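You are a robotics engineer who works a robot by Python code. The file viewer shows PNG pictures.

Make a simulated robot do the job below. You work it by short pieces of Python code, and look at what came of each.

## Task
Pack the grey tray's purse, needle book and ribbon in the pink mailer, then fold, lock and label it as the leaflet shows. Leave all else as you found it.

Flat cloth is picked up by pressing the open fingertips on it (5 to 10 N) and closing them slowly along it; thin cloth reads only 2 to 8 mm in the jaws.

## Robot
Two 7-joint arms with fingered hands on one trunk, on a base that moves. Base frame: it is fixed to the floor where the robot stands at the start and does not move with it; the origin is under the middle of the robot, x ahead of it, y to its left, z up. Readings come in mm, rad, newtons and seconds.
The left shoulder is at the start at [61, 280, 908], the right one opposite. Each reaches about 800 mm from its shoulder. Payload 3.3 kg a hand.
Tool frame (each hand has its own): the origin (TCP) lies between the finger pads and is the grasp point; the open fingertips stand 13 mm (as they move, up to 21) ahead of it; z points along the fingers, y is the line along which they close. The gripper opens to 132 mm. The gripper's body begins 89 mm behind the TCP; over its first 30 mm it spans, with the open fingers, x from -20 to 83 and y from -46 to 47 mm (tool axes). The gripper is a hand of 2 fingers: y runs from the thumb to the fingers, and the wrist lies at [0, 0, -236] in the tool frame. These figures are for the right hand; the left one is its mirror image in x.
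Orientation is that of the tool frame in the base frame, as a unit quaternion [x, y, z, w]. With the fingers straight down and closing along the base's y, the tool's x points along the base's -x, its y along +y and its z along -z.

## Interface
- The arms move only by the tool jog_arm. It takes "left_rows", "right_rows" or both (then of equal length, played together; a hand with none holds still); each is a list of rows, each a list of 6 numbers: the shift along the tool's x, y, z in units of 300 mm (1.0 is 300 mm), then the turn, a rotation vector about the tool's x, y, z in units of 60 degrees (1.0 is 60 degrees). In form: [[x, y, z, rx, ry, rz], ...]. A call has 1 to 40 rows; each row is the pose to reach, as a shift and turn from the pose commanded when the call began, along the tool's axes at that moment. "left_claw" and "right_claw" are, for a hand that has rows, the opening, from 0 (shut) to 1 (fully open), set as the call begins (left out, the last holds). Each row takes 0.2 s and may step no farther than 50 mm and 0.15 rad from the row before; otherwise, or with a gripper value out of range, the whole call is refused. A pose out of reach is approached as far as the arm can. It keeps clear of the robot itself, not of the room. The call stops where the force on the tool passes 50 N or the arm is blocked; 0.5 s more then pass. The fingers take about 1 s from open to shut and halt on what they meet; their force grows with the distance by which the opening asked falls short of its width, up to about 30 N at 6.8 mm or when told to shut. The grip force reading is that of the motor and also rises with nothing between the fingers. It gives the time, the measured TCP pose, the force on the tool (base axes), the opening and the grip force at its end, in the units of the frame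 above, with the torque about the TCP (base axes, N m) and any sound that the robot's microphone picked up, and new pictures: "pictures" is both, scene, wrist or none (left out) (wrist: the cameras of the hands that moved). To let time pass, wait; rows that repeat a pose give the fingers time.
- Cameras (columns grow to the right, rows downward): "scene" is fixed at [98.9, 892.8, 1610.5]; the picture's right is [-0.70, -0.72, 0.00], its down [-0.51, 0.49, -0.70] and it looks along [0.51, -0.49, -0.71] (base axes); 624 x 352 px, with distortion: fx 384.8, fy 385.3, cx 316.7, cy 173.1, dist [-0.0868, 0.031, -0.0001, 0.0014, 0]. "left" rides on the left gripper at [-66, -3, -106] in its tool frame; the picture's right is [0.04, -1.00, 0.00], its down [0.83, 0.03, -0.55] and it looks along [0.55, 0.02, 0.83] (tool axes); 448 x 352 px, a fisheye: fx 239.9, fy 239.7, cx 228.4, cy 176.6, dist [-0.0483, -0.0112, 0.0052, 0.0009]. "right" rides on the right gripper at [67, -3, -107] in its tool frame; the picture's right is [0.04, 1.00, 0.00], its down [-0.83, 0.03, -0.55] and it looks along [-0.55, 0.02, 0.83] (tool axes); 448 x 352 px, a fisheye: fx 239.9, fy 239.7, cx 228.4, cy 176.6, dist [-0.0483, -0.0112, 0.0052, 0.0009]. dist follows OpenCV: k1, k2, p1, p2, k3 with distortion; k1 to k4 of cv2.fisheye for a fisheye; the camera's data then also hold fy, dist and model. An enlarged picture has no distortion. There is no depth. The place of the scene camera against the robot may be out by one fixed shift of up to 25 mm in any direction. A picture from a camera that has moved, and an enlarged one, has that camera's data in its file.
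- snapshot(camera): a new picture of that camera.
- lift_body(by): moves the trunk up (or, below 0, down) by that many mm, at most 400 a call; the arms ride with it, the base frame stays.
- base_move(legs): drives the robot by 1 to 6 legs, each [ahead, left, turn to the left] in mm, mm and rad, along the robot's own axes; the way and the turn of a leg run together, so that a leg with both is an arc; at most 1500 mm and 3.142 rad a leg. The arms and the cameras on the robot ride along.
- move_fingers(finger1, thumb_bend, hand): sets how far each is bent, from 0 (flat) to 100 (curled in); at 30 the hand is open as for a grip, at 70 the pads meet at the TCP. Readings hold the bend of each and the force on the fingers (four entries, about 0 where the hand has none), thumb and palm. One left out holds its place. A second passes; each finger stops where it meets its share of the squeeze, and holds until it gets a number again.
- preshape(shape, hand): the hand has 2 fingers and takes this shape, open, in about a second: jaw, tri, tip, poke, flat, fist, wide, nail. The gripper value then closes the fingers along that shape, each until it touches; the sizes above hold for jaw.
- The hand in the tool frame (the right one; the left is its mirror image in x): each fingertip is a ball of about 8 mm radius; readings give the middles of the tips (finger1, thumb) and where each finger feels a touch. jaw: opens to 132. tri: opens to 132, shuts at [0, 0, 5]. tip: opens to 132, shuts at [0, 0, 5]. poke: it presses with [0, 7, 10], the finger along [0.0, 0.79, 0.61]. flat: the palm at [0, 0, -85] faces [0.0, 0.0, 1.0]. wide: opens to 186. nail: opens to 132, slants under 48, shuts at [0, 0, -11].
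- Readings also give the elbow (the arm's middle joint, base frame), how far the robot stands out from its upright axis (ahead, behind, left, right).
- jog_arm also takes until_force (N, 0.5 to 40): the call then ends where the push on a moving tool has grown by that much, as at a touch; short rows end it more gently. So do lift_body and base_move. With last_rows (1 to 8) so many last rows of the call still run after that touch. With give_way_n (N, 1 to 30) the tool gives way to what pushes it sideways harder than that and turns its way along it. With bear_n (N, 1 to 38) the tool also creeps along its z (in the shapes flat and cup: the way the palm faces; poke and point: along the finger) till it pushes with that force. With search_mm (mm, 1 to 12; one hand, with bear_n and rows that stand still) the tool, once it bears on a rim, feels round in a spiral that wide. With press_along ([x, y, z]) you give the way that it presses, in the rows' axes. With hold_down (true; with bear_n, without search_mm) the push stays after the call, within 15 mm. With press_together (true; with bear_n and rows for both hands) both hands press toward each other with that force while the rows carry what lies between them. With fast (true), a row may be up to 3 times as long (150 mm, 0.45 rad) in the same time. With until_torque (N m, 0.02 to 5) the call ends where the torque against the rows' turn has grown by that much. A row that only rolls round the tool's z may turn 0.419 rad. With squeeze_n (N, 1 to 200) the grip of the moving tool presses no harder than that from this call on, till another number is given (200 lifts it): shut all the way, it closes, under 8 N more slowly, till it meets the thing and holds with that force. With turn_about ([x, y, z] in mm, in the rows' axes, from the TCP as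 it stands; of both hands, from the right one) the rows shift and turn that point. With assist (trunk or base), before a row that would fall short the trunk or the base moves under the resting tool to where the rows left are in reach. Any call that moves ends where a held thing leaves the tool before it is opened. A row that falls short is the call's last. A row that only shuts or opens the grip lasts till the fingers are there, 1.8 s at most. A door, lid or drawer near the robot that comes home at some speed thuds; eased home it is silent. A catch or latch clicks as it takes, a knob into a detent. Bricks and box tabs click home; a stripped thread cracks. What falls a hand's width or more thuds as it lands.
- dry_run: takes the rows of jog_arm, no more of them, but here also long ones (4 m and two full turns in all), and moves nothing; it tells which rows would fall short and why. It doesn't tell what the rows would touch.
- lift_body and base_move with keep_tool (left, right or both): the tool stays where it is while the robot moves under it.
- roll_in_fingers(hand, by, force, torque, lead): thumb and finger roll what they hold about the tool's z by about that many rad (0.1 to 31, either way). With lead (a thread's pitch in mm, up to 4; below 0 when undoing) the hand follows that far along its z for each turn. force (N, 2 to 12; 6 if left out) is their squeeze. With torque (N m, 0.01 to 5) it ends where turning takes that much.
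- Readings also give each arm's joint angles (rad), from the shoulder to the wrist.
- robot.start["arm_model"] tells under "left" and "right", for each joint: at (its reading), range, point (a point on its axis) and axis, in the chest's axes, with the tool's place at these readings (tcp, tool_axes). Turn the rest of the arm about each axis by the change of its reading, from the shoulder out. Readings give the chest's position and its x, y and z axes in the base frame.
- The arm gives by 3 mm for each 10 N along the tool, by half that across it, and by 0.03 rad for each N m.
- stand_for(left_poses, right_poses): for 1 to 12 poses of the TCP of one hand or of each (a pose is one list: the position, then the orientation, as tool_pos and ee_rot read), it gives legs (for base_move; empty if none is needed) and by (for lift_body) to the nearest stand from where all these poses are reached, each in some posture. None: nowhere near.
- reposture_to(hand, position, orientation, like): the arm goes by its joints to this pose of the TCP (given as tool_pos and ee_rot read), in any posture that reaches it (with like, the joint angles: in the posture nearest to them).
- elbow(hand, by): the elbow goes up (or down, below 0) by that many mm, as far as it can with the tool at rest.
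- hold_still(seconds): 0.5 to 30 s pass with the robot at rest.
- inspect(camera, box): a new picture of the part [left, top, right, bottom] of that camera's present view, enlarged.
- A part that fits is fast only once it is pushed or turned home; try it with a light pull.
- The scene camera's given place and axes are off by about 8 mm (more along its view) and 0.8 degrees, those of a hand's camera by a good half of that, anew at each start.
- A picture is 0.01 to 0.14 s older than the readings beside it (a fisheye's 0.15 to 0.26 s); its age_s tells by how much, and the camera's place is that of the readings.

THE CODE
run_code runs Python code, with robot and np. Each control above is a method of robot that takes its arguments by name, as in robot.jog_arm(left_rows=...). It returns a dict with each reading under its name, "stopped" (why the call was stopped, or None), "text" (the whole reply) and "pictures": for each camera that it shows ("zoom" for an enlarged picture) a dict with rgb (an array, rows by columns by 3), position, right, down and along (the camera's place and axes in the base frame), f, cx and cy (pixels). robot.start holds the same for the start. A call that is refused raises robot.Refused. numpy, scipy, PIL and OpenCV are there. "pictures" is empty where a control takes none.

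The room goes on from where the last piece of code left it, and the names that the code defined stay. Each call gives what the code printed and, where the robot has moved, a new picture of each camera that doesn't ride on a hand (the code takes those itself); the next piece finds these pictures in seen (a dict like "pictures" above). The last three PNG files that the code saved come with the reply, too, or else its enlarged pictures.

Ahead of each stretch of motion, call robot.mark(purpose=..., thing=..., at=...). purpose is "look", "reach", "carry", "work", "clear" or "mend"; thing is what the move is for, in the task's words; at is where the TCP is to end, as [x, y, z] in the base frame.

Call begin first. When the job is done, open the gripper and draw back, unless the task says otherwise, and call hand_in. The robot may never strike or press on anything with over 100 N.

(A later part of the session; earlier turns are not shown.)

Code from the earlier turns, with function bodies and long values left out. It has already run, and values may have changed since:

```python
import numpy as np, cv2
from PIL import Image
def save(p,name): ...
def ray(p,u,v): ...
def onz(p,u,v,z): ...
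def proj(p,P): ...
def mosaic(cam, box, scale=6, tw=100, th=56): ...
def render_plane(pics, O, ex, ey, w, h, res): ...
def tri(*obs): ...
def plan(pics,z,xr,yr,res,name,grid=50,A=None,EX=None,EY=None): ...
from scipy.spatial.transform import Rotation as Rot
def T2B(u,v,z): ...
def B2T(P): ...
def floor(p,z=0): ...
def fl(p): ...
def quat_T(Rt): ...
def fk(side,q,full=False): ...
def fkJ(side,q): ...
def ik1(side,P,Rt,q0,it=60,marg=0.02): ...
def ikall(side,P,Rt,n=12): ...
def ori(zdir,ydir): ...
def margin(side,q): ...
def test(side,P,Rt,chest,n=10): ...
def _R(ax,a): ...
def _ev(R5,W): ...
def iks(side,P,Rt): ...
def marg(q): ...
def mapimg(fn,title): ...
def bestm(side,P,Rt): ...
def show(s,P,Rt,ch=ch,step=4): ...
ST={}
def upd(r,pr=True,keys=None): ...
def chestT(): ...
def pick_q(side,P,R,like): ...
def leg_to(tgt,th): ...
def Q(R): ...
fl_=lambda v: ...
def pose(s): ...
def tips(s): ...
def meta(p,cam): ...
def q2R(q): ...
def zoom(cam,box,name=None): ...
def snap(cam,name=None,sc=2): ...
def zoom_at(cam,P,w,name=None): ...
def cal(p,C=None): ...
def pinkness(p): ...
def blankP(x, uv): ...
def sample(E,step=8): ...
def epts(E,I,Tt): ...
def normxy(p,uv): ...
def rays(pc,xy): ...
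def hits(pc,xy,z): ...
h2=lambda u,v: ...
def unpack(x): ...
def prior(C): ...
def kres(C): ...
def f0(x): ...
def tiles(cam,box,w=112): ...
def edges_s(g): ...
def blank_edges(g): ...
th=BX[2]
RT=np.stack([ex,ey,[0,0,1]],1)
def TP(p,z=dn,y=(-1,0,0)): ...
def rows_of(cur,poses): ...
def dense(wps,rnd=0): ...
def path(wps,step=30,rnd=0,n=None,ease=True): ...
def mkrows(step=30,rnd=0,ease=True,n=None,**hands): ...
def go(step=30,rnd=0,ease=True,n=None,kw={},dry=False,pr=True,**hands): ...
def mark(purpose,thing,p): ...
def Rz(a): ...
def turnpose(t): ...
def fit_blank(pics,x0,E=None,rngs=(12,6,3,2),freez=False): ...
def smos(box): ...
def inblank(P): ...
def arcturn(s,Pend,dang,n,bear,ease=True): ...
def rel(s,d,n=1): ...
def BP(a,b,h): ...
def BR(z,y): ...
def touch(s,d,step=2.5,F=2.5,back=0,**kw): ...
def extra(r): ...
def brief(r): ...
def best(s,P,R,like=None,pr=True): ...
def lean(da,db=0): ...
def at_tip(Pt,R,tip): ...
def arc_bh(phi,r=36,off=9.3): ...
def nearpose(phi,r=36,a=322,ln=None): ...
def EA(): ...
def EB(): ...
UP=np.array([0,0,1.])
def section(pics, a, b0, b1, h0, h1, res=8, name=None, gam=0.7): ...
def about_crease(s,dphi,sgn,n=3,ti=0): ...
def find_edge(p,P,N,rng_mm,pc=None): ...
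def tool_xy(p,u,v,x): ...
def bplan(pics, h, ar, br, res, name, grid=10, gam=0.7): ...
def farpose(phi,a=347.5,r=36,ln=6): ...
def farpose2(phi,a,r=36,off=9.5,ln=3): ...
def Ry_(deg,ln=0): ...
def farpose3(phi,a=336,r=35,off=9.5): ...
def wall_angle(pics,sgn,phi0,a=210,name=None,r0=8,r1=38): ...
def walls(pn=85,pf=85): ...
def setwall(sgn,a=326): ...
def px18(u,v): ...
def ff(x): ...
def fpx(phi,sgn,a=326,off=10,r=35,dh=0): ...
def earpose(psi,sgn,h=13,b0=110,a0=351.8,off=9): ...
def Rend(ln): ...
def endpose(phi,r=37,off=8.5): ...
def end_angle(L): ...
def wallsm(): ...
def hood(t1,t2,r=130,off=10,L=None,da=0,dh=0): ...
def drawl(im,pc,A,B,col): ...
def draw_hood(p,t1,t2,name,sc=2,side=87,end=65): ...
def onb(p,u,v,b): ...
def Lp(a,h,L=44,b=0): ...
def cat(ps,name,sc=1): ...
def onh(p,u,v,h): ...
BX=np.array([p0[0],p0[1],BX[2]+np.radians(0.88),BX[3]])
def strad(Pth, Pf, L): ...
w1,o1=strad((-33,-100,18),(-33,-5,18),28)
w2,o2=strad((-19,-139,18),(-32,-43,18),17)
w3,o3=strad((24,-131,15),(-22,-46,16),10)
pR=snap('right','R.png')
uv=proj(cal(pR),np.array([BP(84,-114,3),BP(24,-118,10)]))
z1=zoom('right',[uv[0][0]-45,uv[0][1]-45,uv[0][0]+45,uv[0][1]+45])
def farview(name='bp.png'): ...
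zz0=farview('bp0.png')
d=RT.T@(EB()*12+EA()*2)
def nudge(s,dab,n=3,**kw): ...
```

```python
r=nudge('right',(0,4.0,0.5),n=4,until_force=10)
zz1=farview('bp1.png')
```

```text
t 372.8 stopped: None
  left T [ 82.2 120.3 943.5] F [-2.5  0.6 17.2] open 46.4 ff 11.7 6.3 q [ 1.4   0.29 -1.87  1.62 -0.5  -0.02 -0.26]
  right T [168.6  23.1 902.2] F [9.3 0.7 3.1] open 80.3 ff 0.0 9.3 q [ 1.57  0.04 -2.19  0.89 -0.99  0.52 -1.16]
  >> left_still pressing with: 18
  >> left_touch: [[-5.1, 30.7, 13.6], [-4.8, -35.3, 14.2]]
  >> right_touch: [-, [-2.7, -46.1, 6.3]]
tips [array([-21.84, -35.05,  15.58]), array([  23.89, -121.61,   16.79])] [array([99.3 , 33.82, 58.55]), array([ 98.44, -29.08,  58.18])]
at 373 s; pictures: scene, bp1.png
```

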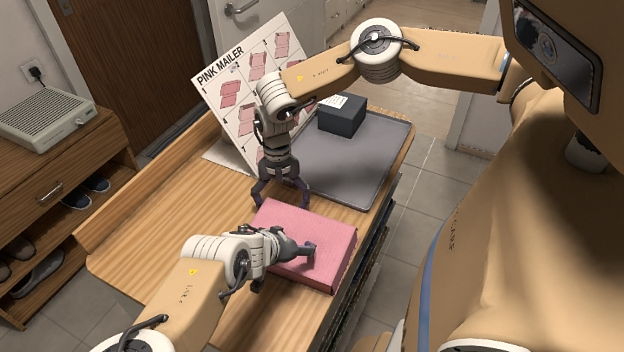

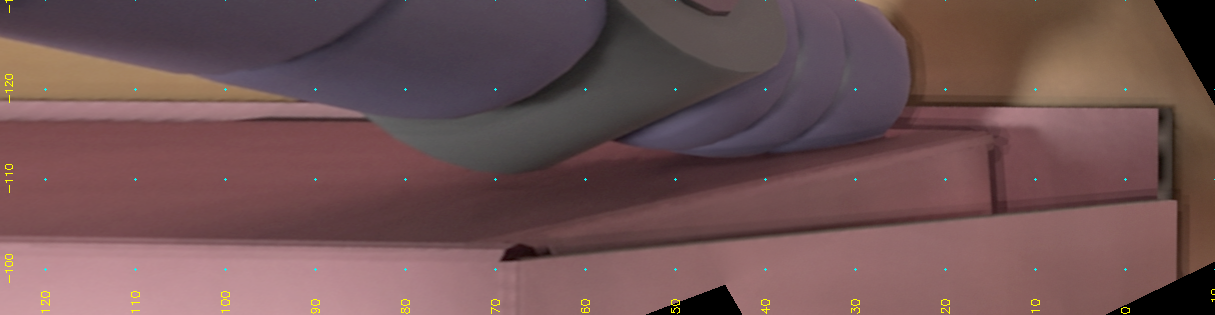

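```python
def nearview(name='bp.png'):
    zs=[zoom('scene',[310,215,375,260]),zoom('scene',[300,255,365,300])]
    im=bplan(zs,0,(-20,180),(95,135),6,name); Image.fromarray(np.rot90(im)).save(name); return zs
nearview()
for z in (zz0[0],zz1[0]):
    c=cal(z); print(inblank(c['position']), z.get('age_s'))
print(inblank(pose('right')[0]), ST['right_torque'], ST['right_fingertips'], ST['chest position'])
p=snap('right'); c=cal(p); P,R=pose('right'); print(R.T@(p['position']-P), R.T@np.array(p['along']))
zz1=farview('bp1.png')
```

```text
[ -70.02 -136.26  116.1 ] 0.228
[ -70.56 -119.8   115.63] 0.229
[ -0.63 -77.23  20.59] [0.11, -0.07, -0.24] [[0.0, 47.2, 5.1], [-0.4, -50.7, 3.9]] [110.2, 516.8, 1300.4]
[  65.28   -1.98 -106.25] [-0.55  0.02  0.83]
at 373 s; pictures: bp.png, bp1.png
```

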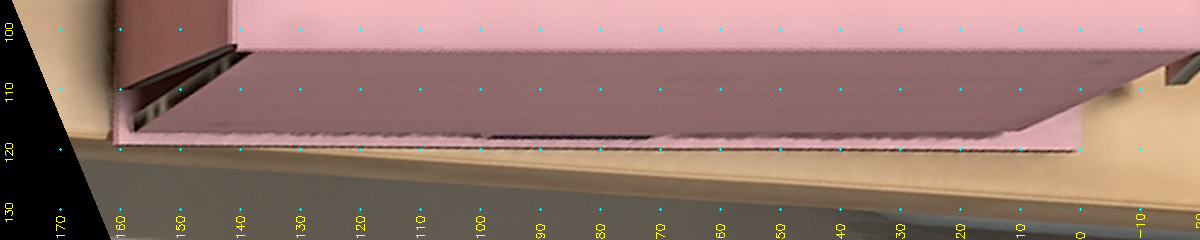

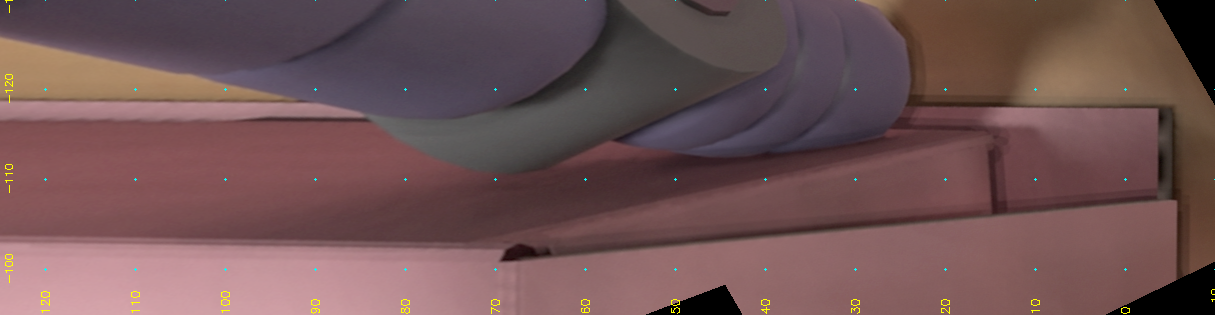

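```python
r=nudge('right',(0,1.5,3.0),n=4)
zz1=farview('bp1.png'); nearview()
```

```text
t 374.1 stopped: None
  left T [ 81.2 121.2 943.5] F [-4.3  0.1 18.4] open 46.4 ff 12.1 5.7 q [ 1.4   0.29 -1.87  1.62 -0.5  -0.02 -0.26]
  right T [164.8  21.9 902.1] F [ 8.5 -0.5 -1.3] open 78.1 ff 0.0 7.8 q [ 1.58  0.04 -2.19  0.91 -0.99  0.52 -1.16]
  >> left_still pressing with: 18
  >> left_touch: [[-4.8, 32.4, 13.9], [-5.5, -32.8, 13.6]]
  >> right_touch: [-, [-2.7, -40.7, 6.2]]
tips [array([-22.78, -31.13,  15.78]), array([  21.11, -114.81,   15.02])] [array([100.49,  35.74,  58.45]), array([ 99.65, -26.56,  59.07])]
at 374 s; pictures: scene, bp1.png, bp.png
```

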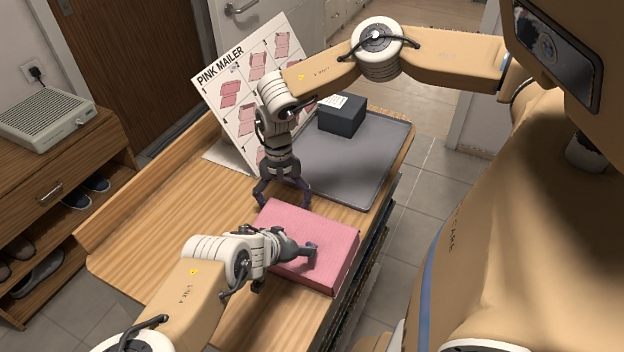

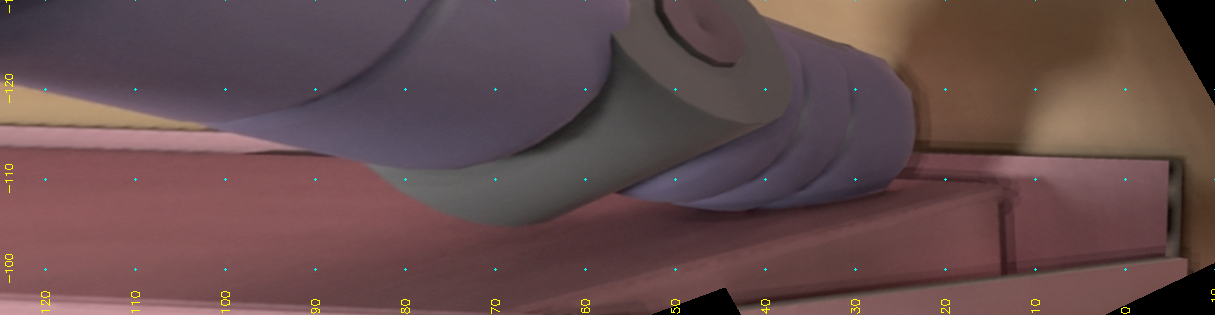

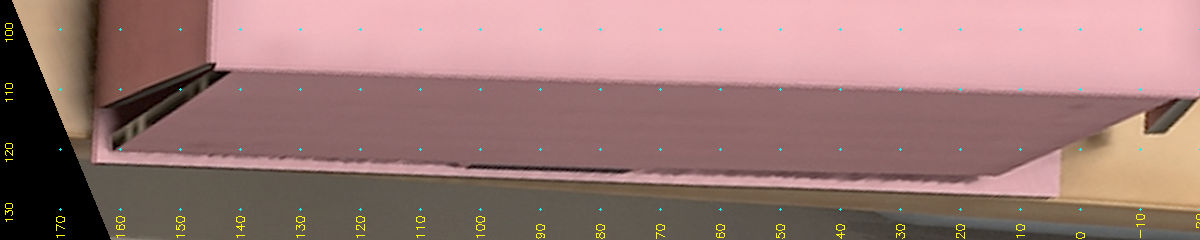

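```python
def shiftBX(da,db,dyaw):
    global BX
    p0=BP(da,db,0); BX=np.array([p0[0],p0[1],BX[2]+np.radians(dyaw),BX[3]]); print('BX',B2T(p0),round(np.degrees(BX[2]-th),2))
shiftBX(-0.8,9.0,-2.06)
print([inblank(t) for t in tips('right')],[inblank(t) for t in tips('left')])
for th_,f_ in (((80,-120,13),(-24,-20,16)),((80,-120,13),(-24,-50,16)),((70,-120,13),(-24,-10,16))):
  for L in (5,10,15):
    w,o=strad(th_,f_,L); print(th_,f_,L,round(o,1)); best('right',*w)
```

```text
BX [ 82.6   17.19 881.61] 91.77
[array([-20.52, -40.89,  15.78]), array([  26.35, -122.95,   15.02])] [array([100.27,  30.37,  58.45]), array([101.67, -31.92,  59.07])]
(80, -120, 13) (-24, -20, 16) 5 127.7
right [152.  47. 901.] [ 1.55 -0.07 -2.13  0.84 -1.13  0.43 -1.44] 0.33 elbow [   6.  -65. 1276.]
(80, -120, 13) (-24, -20, 16) 10 127.7
right [152.  46. 901.] [ 1.54 -0.11 -2.22  0.7  -1.09  0.62 -1.5 ] 0.29 elbow [   4.  -56. 1270.]
(80, -120, 13) (-24, -20, 16) 15 127.7
right [152.  46. 901.] [ 1.49 -0.18 -2.38  0.49 -1.06  0.89 -1.56] 0.18 elbow [  -2.  -38. 1253.]
(80, -120, 13) (-24, -50, 16) 5 108.8
right [167.  47. 901.] [ 1.54 -0.19 -2.33  0.64 -1.06  0.64 -1.62] 0.21 elbow [  -1.  -33. 1269.]
(80, -120, 13) (-24, -50, 16) 10 108.8
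right none in family; others 28
(80, -120, 13) (-24, -50, 16) 15 108.8
right none in family; others 23
(70, -120, 13) (-24, -10, 16) 5 128.1
right [147.  42. 901.] [ 1.59 -0.02 -2.17  0.96 -1.06  0.42 -1.26] 0.38 elbow [   8.  -80. 1286.]
(70, -120, 13) (-24, -10, 16) 10 128.1
right [147.  41. 901.] [ 1.55 -0.02 -2.15  0.83 -1.09  0.52 -1.38] 0.38 elbow [   7.  -78. 1275.]
(70, -120, 13) (-24, -10, 16) 15 128.1
right [147.  41. 901.] [ 1.53 -0.06 -2.22  0.7  -1.06  0.71 -1.44] 0.34 elbow [   6.  -71. 1267.]
at 374 s; pictures: none, as the robot has not moved
```

```python
w,o=strad((78,-128,13),(-24,-22,16),6); print(o)
mark('reach','far side wall of the pink mailer',w)
r=go(right=[w],n=6,kw=dict(right_claw=o/186))
print([inblank(t) for t in tips('right')],[inblank(t) for t in tips('left')],ST['right_fingertips'])
zz1=farview('bp1.png'); nearview(); pR=snap('right','R.png')
```

```text
130.53599151805108
t 375.8 stopped: None
  left T [ 81.  121.7 943.9] F [-7.3  1.2 18.7] open 44.7 ff 9.8 9.6 q [ 1.4   0.29 -1.87  1.61 -0.5  -0.01 -0.26]
  right T [153.1  48.1 902.3] F [ 1.  -1.9  0.2] open 130.5 ff 0.1 1.3 q [ 1.6  -0.09 -2.28  0.89 -0.98  0.55 -1.3 ]
  >> left_still pressing with: 18
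  >> left_touch: [[-5.0, 32.0, 14.4], [-5.0, -35.3, 14.1]]
  >> right_touch: [-, [-4.5, -68.7, 6.5]]
[array([-21.98, -18.22,  17.24]), array([  80.84, -123.27,   14.98])] [array([100.32,  30.81,  57.62]), array([101.71, -32.69,  58.64])] [[-0.5, 73.4, 5.4], [-0.4, -73.6, 3.9]]
at 376 s; pictures: scene, bp1.png, bp.png, R.png
```

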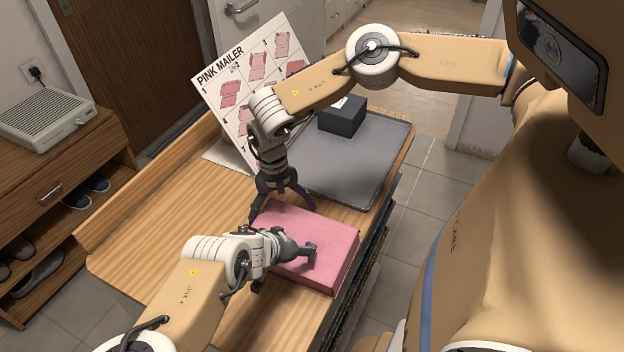

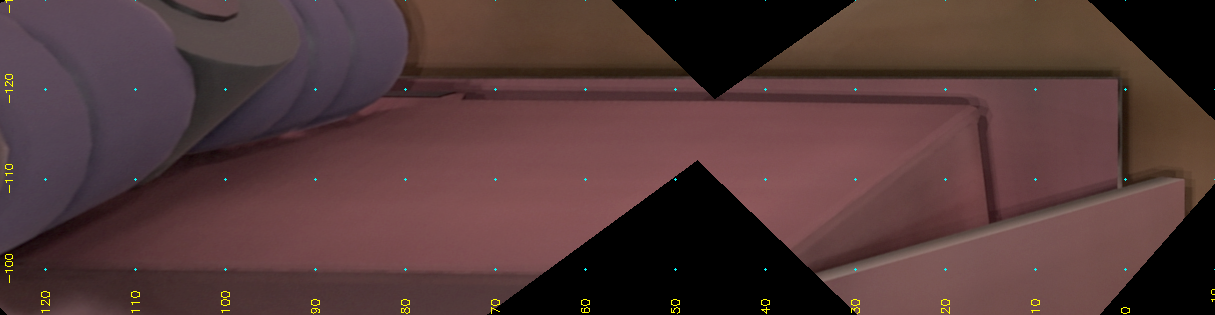

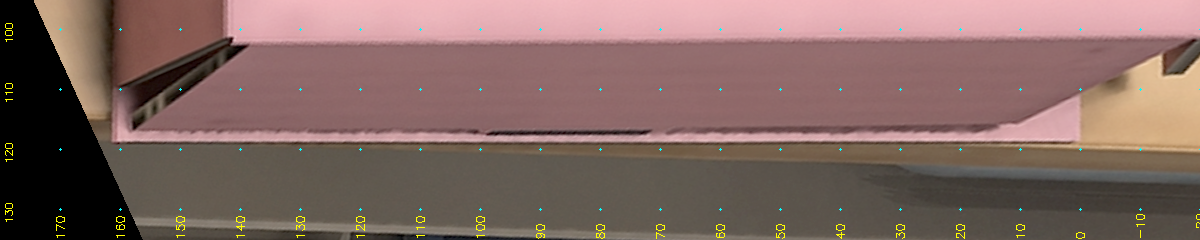

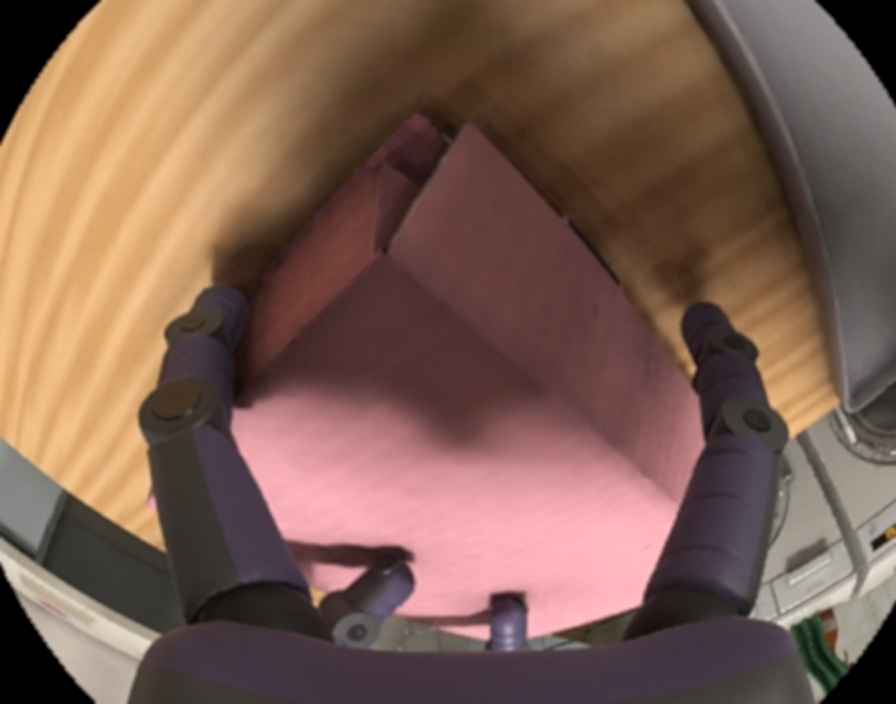

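```python
def farview(name='bp.png',A=(70,20)):
    p=snap('right'); uv=proj(cal(p),np.array([BP(a,-114,3) for a in A]))
    zz=[zoom('right',[u-40,v-40,u+40,v+40]) for u,v in uv]
    im=bplan(zz,0,(-10,125),(-130,-95),9,name); Image.fromarray(np.rot90(im)).save(name); return zz
mark('work','far side wall of the pink mailer',pose('right')[0]+EB()*6)
r=nudge('right',(0,5.0,1.0),n=5,until_force=14)
zz1=farview('bp1.png'); nearview()
```

```text
t 377.3 stopped: None
  left T [ 82.7 121.5 944.1] F [-4.5  0.3 18.7] open 43.3 ff 7.2 11.4 q [ 1.4   0.29 -1.87  1.62 -0.5  -0.03 -0.27]
  right T [149.4  47.3 903.1] F [ 6.3  0.6 -1.9] open 130.7 ff 0.0 6.7 q [ 1.61 -0.07 -2.26  0.93 -0.99  0.53 -1.28]
  >> left_still pressing with: 18
  >> left_touch: [[-4.2, 29.1, 13.2], [-4.9, -32.5, 13.6]]
  >> right_touch: [-, [-4.5, -62.9, -23.9]]
tips [array([-22.25, -14.1 ,  18.22]), array([  81.31, -121.34,   15.56])] [array([100.19,  24.92,  58.41]), array([101.78, -32.86,  59.45])]
at 377 s; pictures: scene, bp1.png, bp.png
```

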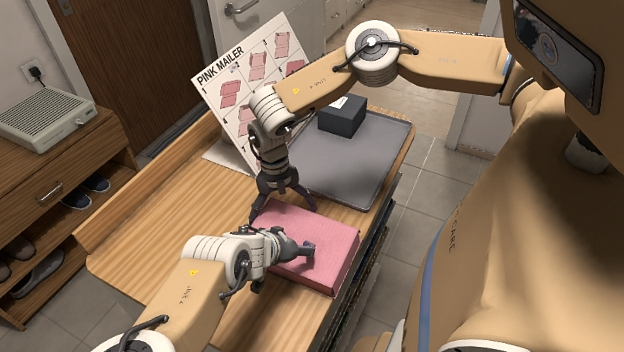

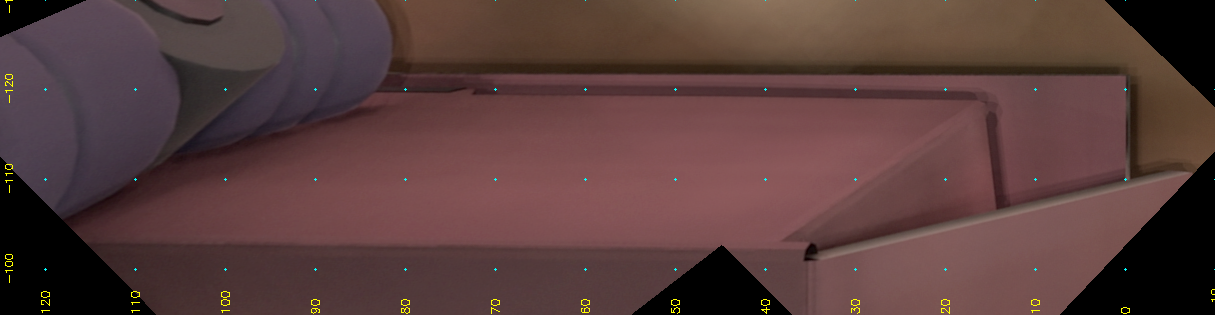

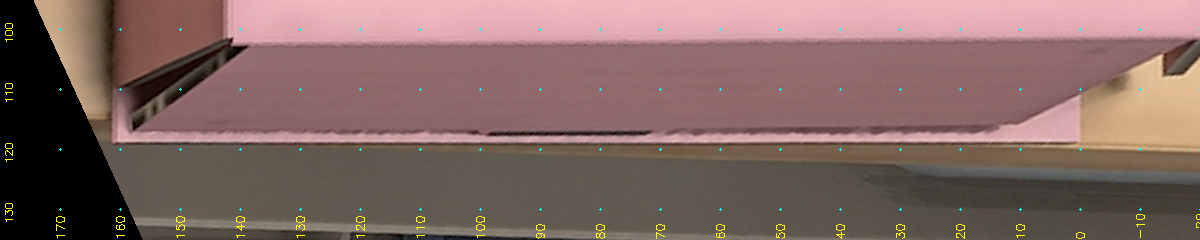

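```python
P,R=pose('right'); print(ST['right_bend'])
def yawR(yaw,L=0,tilt=0):
    y=np.array([-np.sin(np.radians(yaw)),np.cos(np.radians(yaw)),np.tan(np.radians(tilt))]); y/=np.linalg.norm(y)
    n=np.cross(y,[0,0,1.]); n/=np.linalg.norm(n)
    z=np.array([0,0,-1.])*np.cos(np.radians(L))+n*np.sin(np.radians(L)); z-=y*(z@y); z/=np.linalg.norm(z)
    return BR(z,y)
tT=np.array([0,-36,4.5]); tF=np.array([0,100,-12.])
for yaw,L,a in ((44,0,74),(44,3,74),(40,0,68),(40,4,68)):
    w=at_tip(BP(a,-128,13),yawR(yaw,L),tT); print(yaw,L,inblank(w[0]+w[1]@tF),inblank(w[0]+w[1]@[0,73.5,5])); best('right',*w)
```

```text
[30.0, 30.0]
44 0 [-20.47 -30.17  29.5 ] [ -2.07 -49.23  12.5 ]
right [183.  69. 899.] [ 1.55 -0.27 -2.44  0.63 -0.94  0.64 -1.26] 0.12 elbow [  -7.  -14. 1270.]
44 3 [-21.09 -30.77  29.48] [ -2.05 -49.21  12.5 ]
right [183.  69. 899.] [ 1.48 -0.31 -2.47  0.44 -0.99  0.76 -1.38] 0.09 elbow [ -14.   -4. 1252.]
40 0 [-19.42 -23.82  29.5 ] [ -2.39 -44.12  12.5 ]
right [182.  65. 899.] [ 1.56 -0.25 -2.41  0.67 -0.95  0.6  -1.2 ] 0.16 elbow [  -5.  -20. 1273.]
40 4 [-20.3  -24.56  29.46] [ -2.36 -44.1   12.5 ]
right [182.  65. 899.] [ 1.5  -0.27 -2.42  0.49 -1.    0.73 -1.32] 0.13 elbow [  -9.  -14. 1257.]
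at 377 s; pictures: none, as the robot has not moved
```

```python
Rf=yawR(41,1)
w=at_tip(BP(70-14,-131,13+7),Rf,tT)
mark('mend','far side wall of the pink mailer',w)
r=go(right=[w],n=5)
if r:
    r=upd(robot.move_fingers(finger1=8,thumb_bend=53,hand='right')); extra(r)
    print([inblank(t) for t in tips('right')],[inblank(t) for t in tips('left')],ST['right_fingertips'])
    zz1=farview('bp1.png'); pR=snap('right','R.png')
```

```text
t 378.7 stopped: None
  left T [ 82.8 121.8 942.9] F [-1.   0.9 17.6] open 45.2 ff 9.0 9.0 q [ 1.4   0.29 -1.87  1.61 -0.5  -0.02 -0.27]
  right T [185.   54.1 906.3] F [ 0.3  0.2 -0.1] open 129.9 ff 0.0 0.1 q [ 1.58 -0.19 -2.35  0.73 -0.98  0.57 -1.26]
  >> left_still pressing with: 18
  >> left_touch: [[-4.4, 29.7, 14.6], [-5.2, -34.7, 13.5]]
t 380.0 stopped: None
  left T [ 83.5 121.1 943.4] F [ 1.6  1.6 19. ] open 45.5 ff 13.7 4.7 q [ 1.4   0.29 -1.87  1.61 -0.5  -0.02 -0.27]
  right T [185.   54.4 906.1] F [ 0.1 -0.  -0.7] open 128.7 ff 0.1 0.0 q [ 1.58 -0.19 -2.35  0.73 -0.98  0.56 -1.26]
  >> left_mean force: [-0.07, 0.43, 18.03]
  >> left_still pressing with: 18
  >> left_touch: [[-4.6, 29.3, 14.5], [-4.9, -35.0, 14.2]]
  >> right_mean force: [-0.06, 0.08, -0.05]
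[array([-30.03, -32.04,  31.03]), array([  64.81, -138.44,   17.7 ])] [array([99.64, 26.1 , 58.49]), array([101.26, -35.78,  59.02])] [[0.5, 96.0, -6.8], [0.2, -46.5, 6.9]]
at 380 s; pictures: scene, bp1.png, R.png
```

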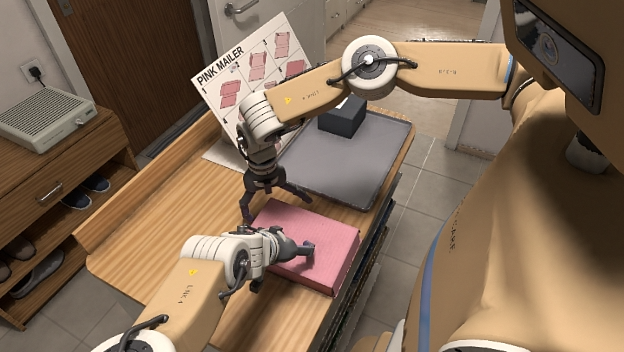

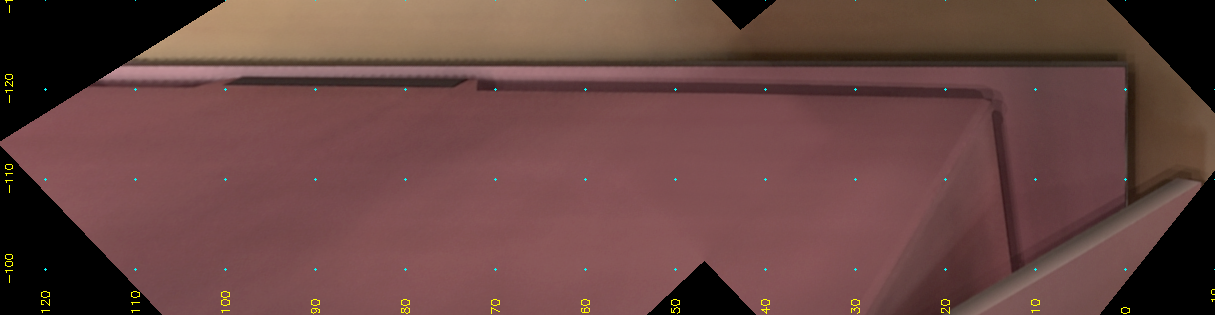

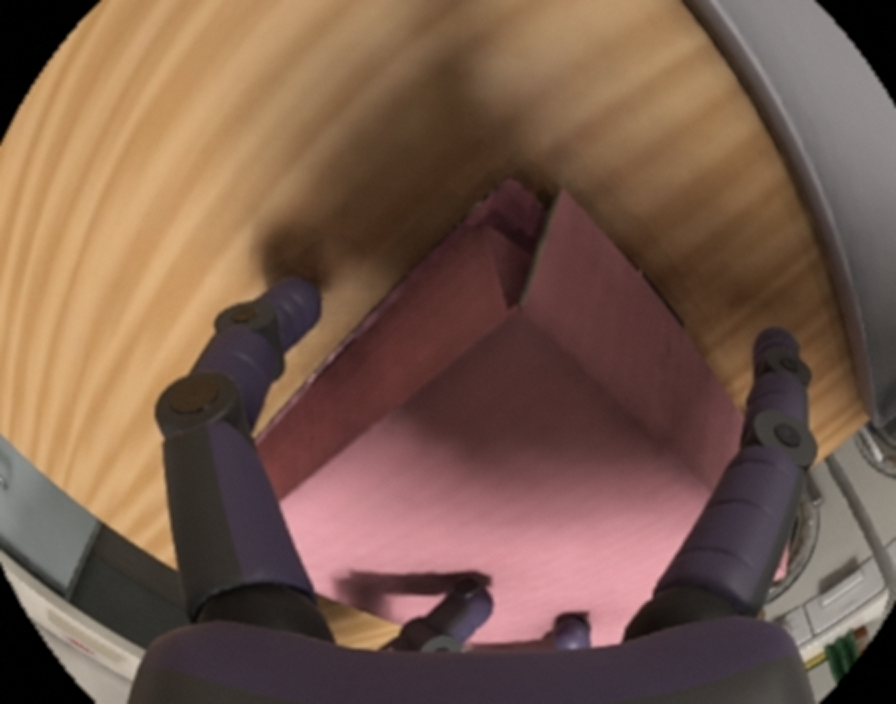

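```python
P,R=pose('right')
w1=(P+EA()*13+EB()*10-UP*6,R); w2=(P+EA()*13+EB()*15-UP*6,R); w3=(P+EA()*13+EB()*22-UP*5,R)
mark('work','far side wall of the pink mailer',w3)
r=go(right=[w1,w2,w3],step=3,ease=False,kw=dict(until_force=7))
print([inblank(t) for t in tips('right')],[inblank(t) for t in tips('left')],ST['right_fingertips'])
zz1=farview('bp1.png'); nearview()
```

```text
t 382.0 stopped: stopped in row 8 (right hand): the force on the tool changed by as much as was asked; the commanded pose now lies on the row's line, as far along as the tool got
  left T [ 82.6 122.6 944.4] F [-1.1  2.3 19.2] open 49.9 ff 11.7 6.8 q [ 1.4   0.29 -1.86  1.61 -0.5  -0.01 -0.26]
  right T [175.9  65.  900.7] F [ 0.1 -0.5  0.2] open 114.9 ff 0.0 0.1 q [ 1.57 -0.19 -2.31  0.77 -0.99  0.51 -1.23]
  >> left_still pressing with: 18
  >> left_touch: [[-5.5, 36.9, 14.9], [-5.0, -32.5, 14.7]]
[array([-18.7 , -22.78,  25.78]), array([  66.65, -120.06,   14.12])] [array([101.84,  32.35,  59.1 ]), array([103.25, -33.43,  60.  ])] [[0.5, 96.0, -6.8], [0.4, -33.4, 5.0]]
at 382 s; pictures: scene, bp1.png, bp.png
```

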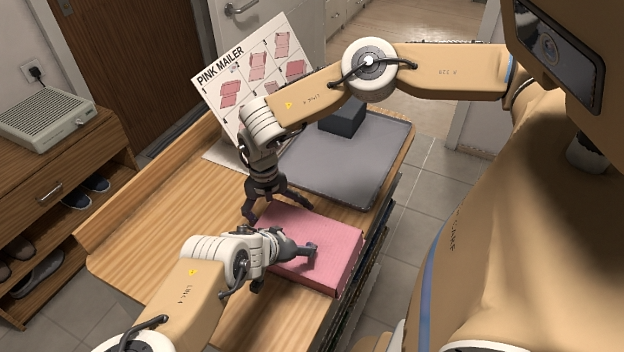

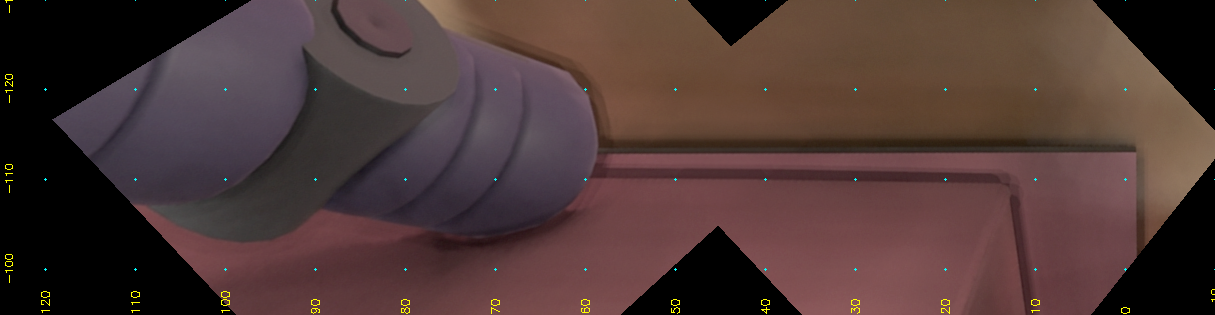

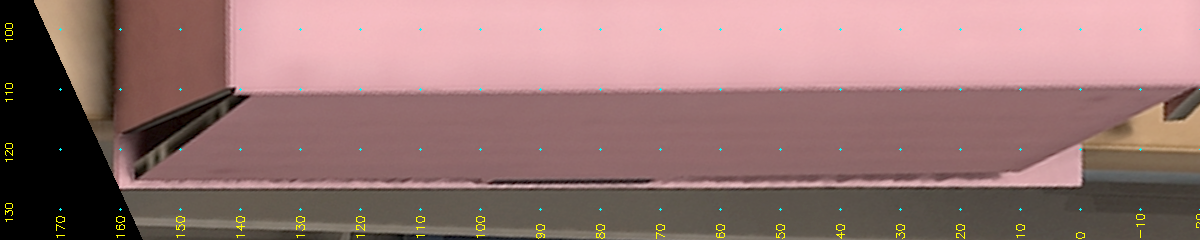

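```python
shiftBX(-0.2,7.9,0.1)
P,R=pose('left')
mark('mend','lid of the pink mailer',P)
r=upd(robot.jog_arm(left_rows=[[0.]*6]*4,bear_n=4,press_along=fl_(R.T@[0,0,-1]),hold_down=True)); extra(r)
print([inblank(t) for t in tips('right')],[inblank(t) for t in tips('left')],ST['right_fingertips'])
zz1=farview('bp1.png'); nearview()
```

```text
BX [ 74.71  16.75 881.61] 91.87
t 383.3 stopped: None
  left T [ 83.7 122.3 943.9] F [-0.7 -0.9  3.2] open 44.2 ff 2.6 0.7 q [ 1.4   0.29 -1.86  1.62 -0.51 -0.02 -0.25]
  right T [175.9  66.5 898.5] F [-0.4 -0.3 -0.6] open 114.6 ff 0.0 0.0 q [ 1.57 -0.19 -2.31  0.77 -0.99  0.52 -1.23]
  >> left_mean force: [-1.17, -0.82, 7.42]
  >> left_still pressing with: 4
  >> left_touch: [[-5.1, 29.9, 15.3], [-5.0, -34.9, 13.6]]
  >> right_mean force: [-0.08, -0.1, -0.09]
[array([-17.74, -31.32,  23.33]), array([  67.99, -126.96,   14.1 ])] [array([100.5 ,  16.99,  57.95]), array([101.5 , -44.91,  59.34])] [[0.5, 96.0, -6.8], [-0.1, -32.4, 2.9]]
at 383 s; pictures: scene, bp1.png, bp.png
```

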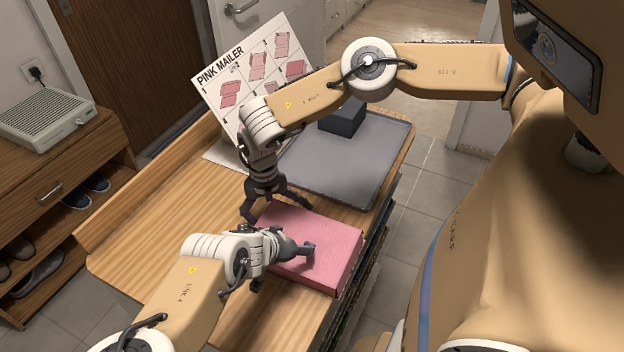

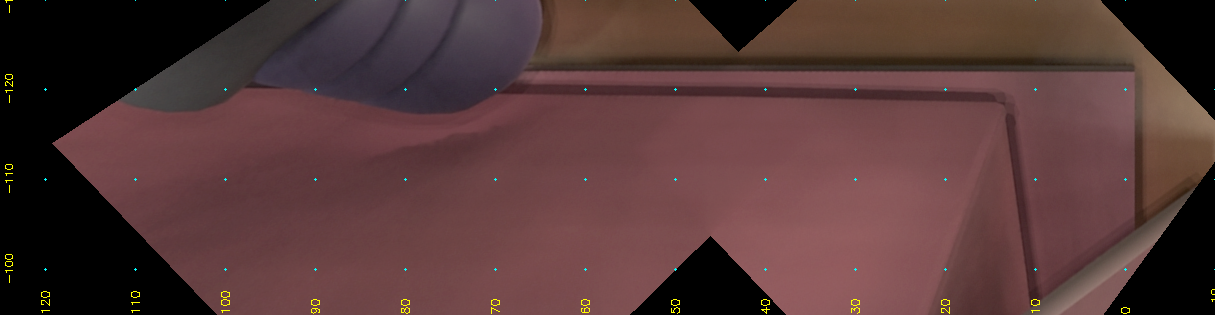

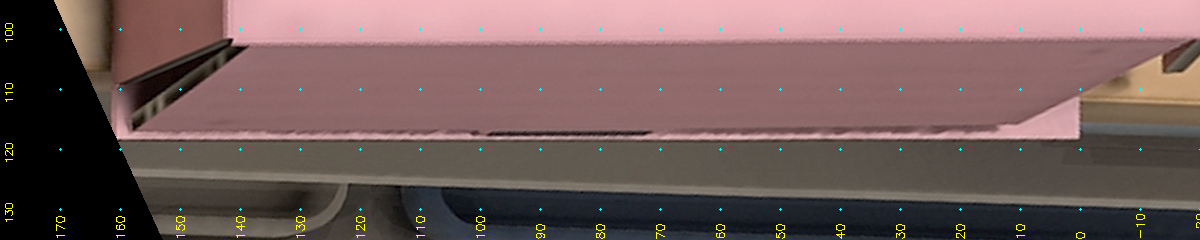

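```python
mark('work','far side wall of the pink mailer',pose('right')[0]+EB()*7)
r=nudge('right',(0,7.0,2.0),n=6,until_force=4.5)
print(ST['right_fingertips'])
zz1=farview('bp1.png'); nearview()
```

```text
t 385.0 stopped: None
  left T [ 82.3 122.8 944.1] F [-0.7  1.1  5.6] open 44.8 ff 3.5 2.2 q [ 1.4   0.29 -1.86  1.62 -0.51 -0.02 -0.26]
  right T [170.2  66.8 902.3] F [ 2.2  0.1 -1.5] open 114.0 ff 0.0 2.2 q [ 1.57 -0.15 -2.22  0.82 -1.04  0.43 -1.26]
  >> left_still pressing with: 4
  >> left_touch: [[-5.2, 31.1, 14.9], [-5.2, -34.3, 14.2]]
  >> right_touch: [-, [-4.5, -27.5, 4.0]]
tips [array([-17.09, -25.49,  26.95]), array([  68.46, -121.3 ,   17.97])] [array([101.97,  20.2 ,  58.58]), array([102.78, -41.6 ,  58.78])]
[[0.5, 96.0, -6.8], [-0.1, -32.4, 2.9]]
at 385 s; pictures: scene, bp1.png, bp.png
```

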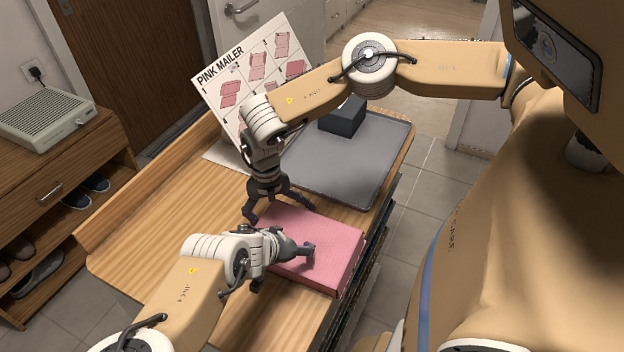

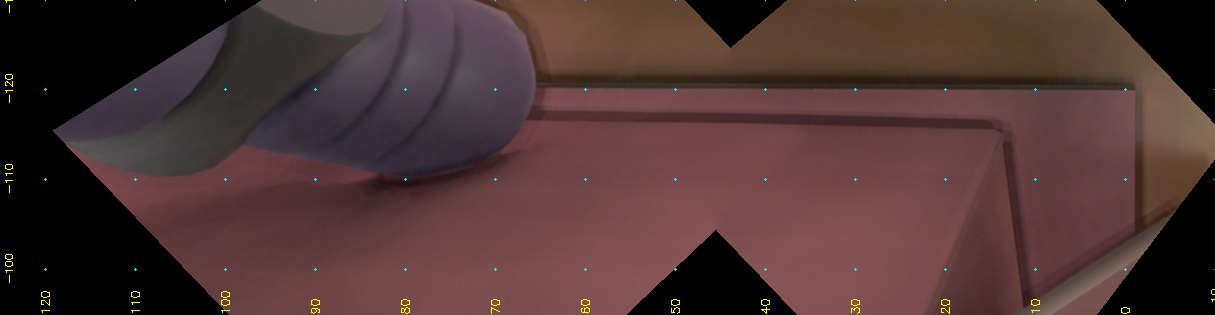

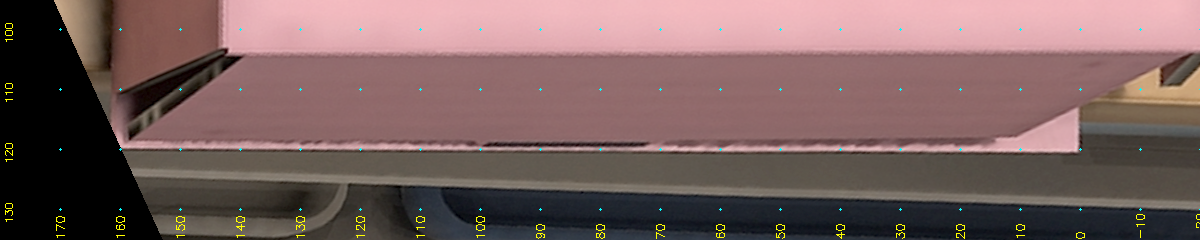

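```python
shiftBX(0,1.6,-0.1)
def Rl(rho,L=42,yaw=0):
    y=np.array([np.sin(np.radians(yaw))*np.cos(np.radians(rho)),np.cos(np.radians(yaw))*np.cos(np.radians(rho)),-np.sin(np.radians(rho))])
    z=np.array([-np.sin(np.radians(L)),0,-np.cos(np.radians(L))]); z=z-y*(z@y)
    return BR(z,y)
f1,tb=[inblank(t) for t in tips('left')]; print(f1,tb,ST['left_fingertips'])
P,R=pose('left'); print(np.degrees(Rot.from_matrix(R.T@Rl(0)).as_rotvec()))
for rho in (0,17,22):
    w=at_tip(BP(101,-4,59),Rl(rho),np.array([0,-70.5,5])); print(rho,inblank(w[0]+w[1]@[0,69.7,5])); best('left',*w)
w=at_tip(BP(101,-4,59),Rl(17),np.array([0,-70.5,5]))
go(left=[w],dry=True)
for L in (0,4,8):
    w,o=strad((48,-120,15),(-0.5,-62,16),L); print(L,round(o,1)); best('right',*w)
```

```text
BX [ 73.11  16.7  881.61] 91.77
[101.94  18.77  58.58] [102.86 -43.02  58.78] [[-0.3, 31.3, 5.1], [0.2, -30.5, 5.1]]
[-0.71 -0.23  0.97]
0 [101.  136.2  59. ]
left [  3. 119. 944.] [ 1.15  0.36 -1.58  1.88 -0.76 -0.32 -0.3 ] 0.64 elbow [ -10.  525. 1182.]
17 [101.   130.07  18.01]
left [  5. 119. 923.] [ 0.56  0.33 -1.07  1.95 -0.86 -0.76 -0.96] 0.56 elbow [-107.  523. 1065.]
22 [101.   125.99   6.48]
left [  7. 119. 918.] [ 0.39  0.32 -0.97  1.96 -0.74 -0.82 -1.26] 0.55 elbow [-146.  522. 1043.]
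DRY: every row is in reach
left fingertips at the last pose, as now bent (base frame): [[384.0, 547.0, 910.0], [439.0, 569.0, 929.0]]
0 59.0
right [163.  43. 902.] [ 1.58 -0.08 -2.18  0.89 -1.09  0.37 -1.26] 0.32 elbow [   6.  -62. 1283.]
4 59.0
right [163.  43. 902.] [ 1.54 -0.08 -2.12  0.77 -1.14  0.42 -1.38] 0.32 elbow [   5.  -62. 1273.]
8 59.0
right [163.  42. 902.] [ 1.54 -0.09 -2.22  0.72 -1.06  0.59 -1.38] 0.31 elbow [   5.  -60. 1273.]
at 385 s; pictures: scene
```

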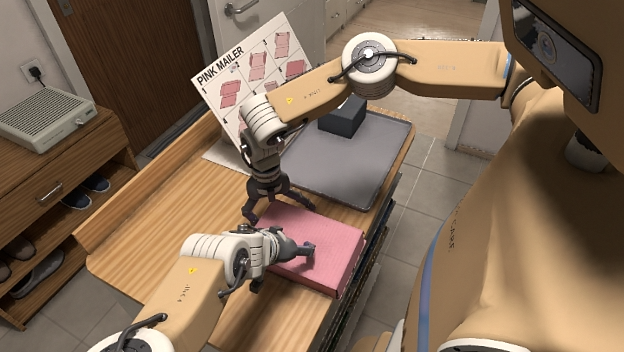

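```python
def play(kw={},pr=True,**hands):
    rows={s+'_rows':rows_of(pose(s),w) for s,w in hands.items()}
    d=robot.dry_run(**rows)
    if 'would fall short' in d['text']: print('DRY',d['text']); return None
    r=upd(robot.jog_arm(**rows,**kw),pr); extra(r)
    print('tips R',[inblank(t) for t in tips('right')],'L',[inblank(t) for t in tips('left')]); return r
F1=BP(f1[0],f1[1],f1[2]+1.2)
W=[at_tip(F1,Rl(3),np.array([0,19,5.])),at_tip(F1,Rl(5),np.array([0,11.2,5.])),at_tip(F1,Rl(1),np.array([0,11.2,5.]))]
TB=W[-1][0]+Rl(0)@np.array([0,-12,5.]); TB[2]=F1[2]
W+=[at_tip(TB,Rl(-5),np.array([0,-12,5.]))]
mark('mend','lid of the pink mailer',W[-1])
r=play(left=W,kw=dict(left_claw=6/132))
print(ST['left_fingertips']); nearview(); zz1=farview('bp1.png')
```

```text
t 386.3 stopped: None
  left T [ 62.4 122.9 947.1] F [-2.2  1.1  3. ] open 3.8 ff 0.0 2.7 q [ 1.4   0.3  -1.84  1.63 -0.55  0.04 -0.21]
  right T [169.6  68.1 902.3] F [ 1.2  0.3 -0.1] open 112.5 ff 0.1 0.4 q [ 1.57 -0.15 -2.22  0.82 -1.04  0.43 -1.26]
  >> left_touch: [-, [-4.7, -10.4, 13.7]]
  >> right_touch: [-, [-5.4, -24.8, 3.1]]
tips R [array([-15.76, -26.56,  26.99]), array([  69.05, -120.89,   18.75])] L [array([104.08,  17.39,  62.22]), array([103.62,  -0.95,  61.88])]
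[[-1.0, 9.6, 4.7], [0.2, -8.7, 4.0]]
at 386 s; pictures: scene, bp.png, bp1.png
```

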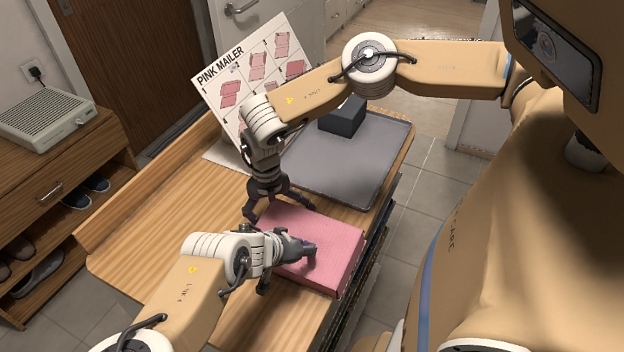

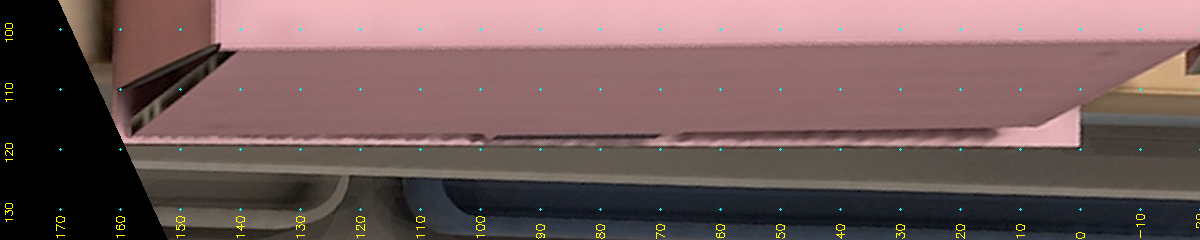

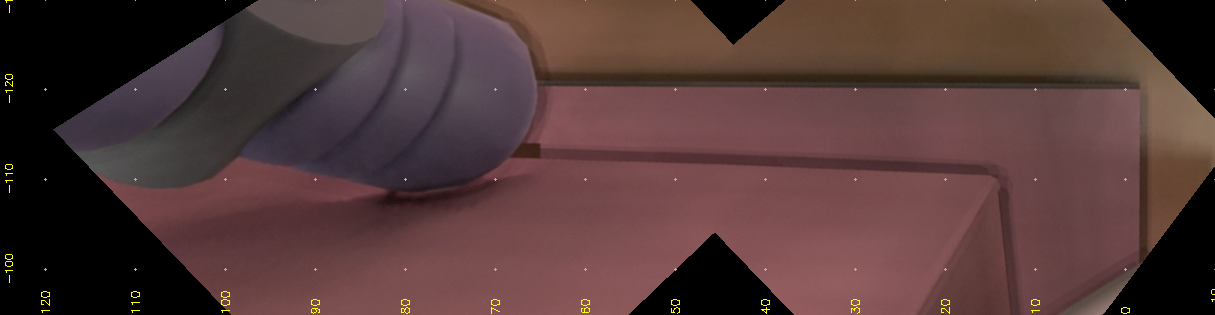

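```python
P,R=pose('left')
mark('work','lid of the pink mailer',P-UP*4)
r=nudge('left',(-3.0,0,-4.2),n=4,until_force=6)
print([l for l in r['text'].split('\n') if 'sound' in l or 'click' in l])
nearview(); zz1=farview('bp1.png')
```

```text
t 387.9 stopped: stopped in row 4 (left hand): the force on the tool changed by as much as was asked; the commanded pose now lies on the row's line, as far along as the tool got
  left T [ 63.  120.1 945.8] F [-2.1  1.   4.9] open 4.9 ff 0.0 4.6 q [ 1.39  0.29 -1.84  1.62 -0.55  0.05 -0.22]
  right T [169.6  68.2 902.3] F [ 0.3 -1.   0.4] open 112.5 ff 0.0 0.7 q [ 1.57 -0.15 -2.22  0.82 -1.04  0.44 -1.26]
  >> left_touch: [-, [-5.0, -13.6, 15.0]]
  >> right_touch: [-, [-4.6, -24.5, 3.0]]
tips [array([-15.63, -26.5 ,  26.99]), array([  69.18, -120.83,   18.75])] [array([100.43,  18.22,  61.4 ]), array([99.79, -4.94, 58.81])]
[]
at 388 s; pictures: scene, bp.png, bp1.png
```

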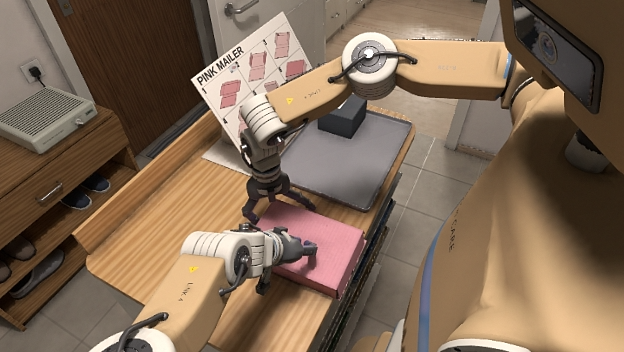

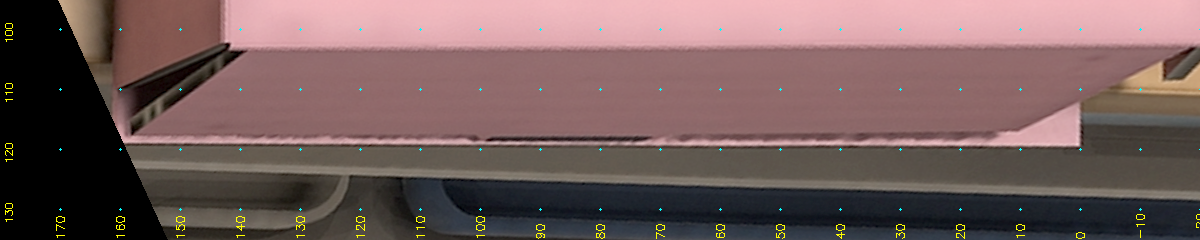

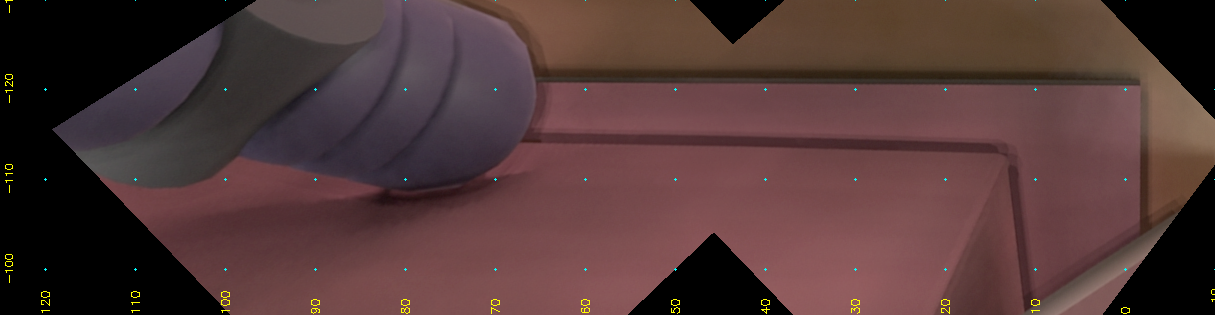

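```python
p=snap('right','R.png'); uv=proj(cal(p),np.array([BP(66,-114,0),BP(125,-114,0)])); print(uv,inblank(cal(p)['position']))
z1=zoom('right',[uv[0][0]-20,uv[0][1]-20,uv[0][0]+20,uv[0][1]+20]); z2=zoom('right',[uv[1][0]-25,uv[1][1]-25,uv[1][0]+25,uv[1][1]+25])
def catg(ps,name,sc=1,gam=0.6):
    H=max(p['rgb'].shape[0] for p in ps); ims=[np.pad(p['rgb'],((0,H-p['rgb'].shape[0]),(0,0),(0,0))) for p in ps]
    im=(255*(np.hstack(ims)/255.)**gam).astype('uint8')
    Image.fromarray(cv2.resize(im,None,fx=sc,fy=sc,interpolation=cv2.INTER_CUBIC)).save(name)
catg([z1,z2],'z1.png',1.4)
pL=snap('left','L.png')
```

```text
[[194.13 153.17]
 [145.66 204.07]] [  -0.47 -147.96  127.24]
at 388 s; pictures: R.png, z1.png, L.png
```

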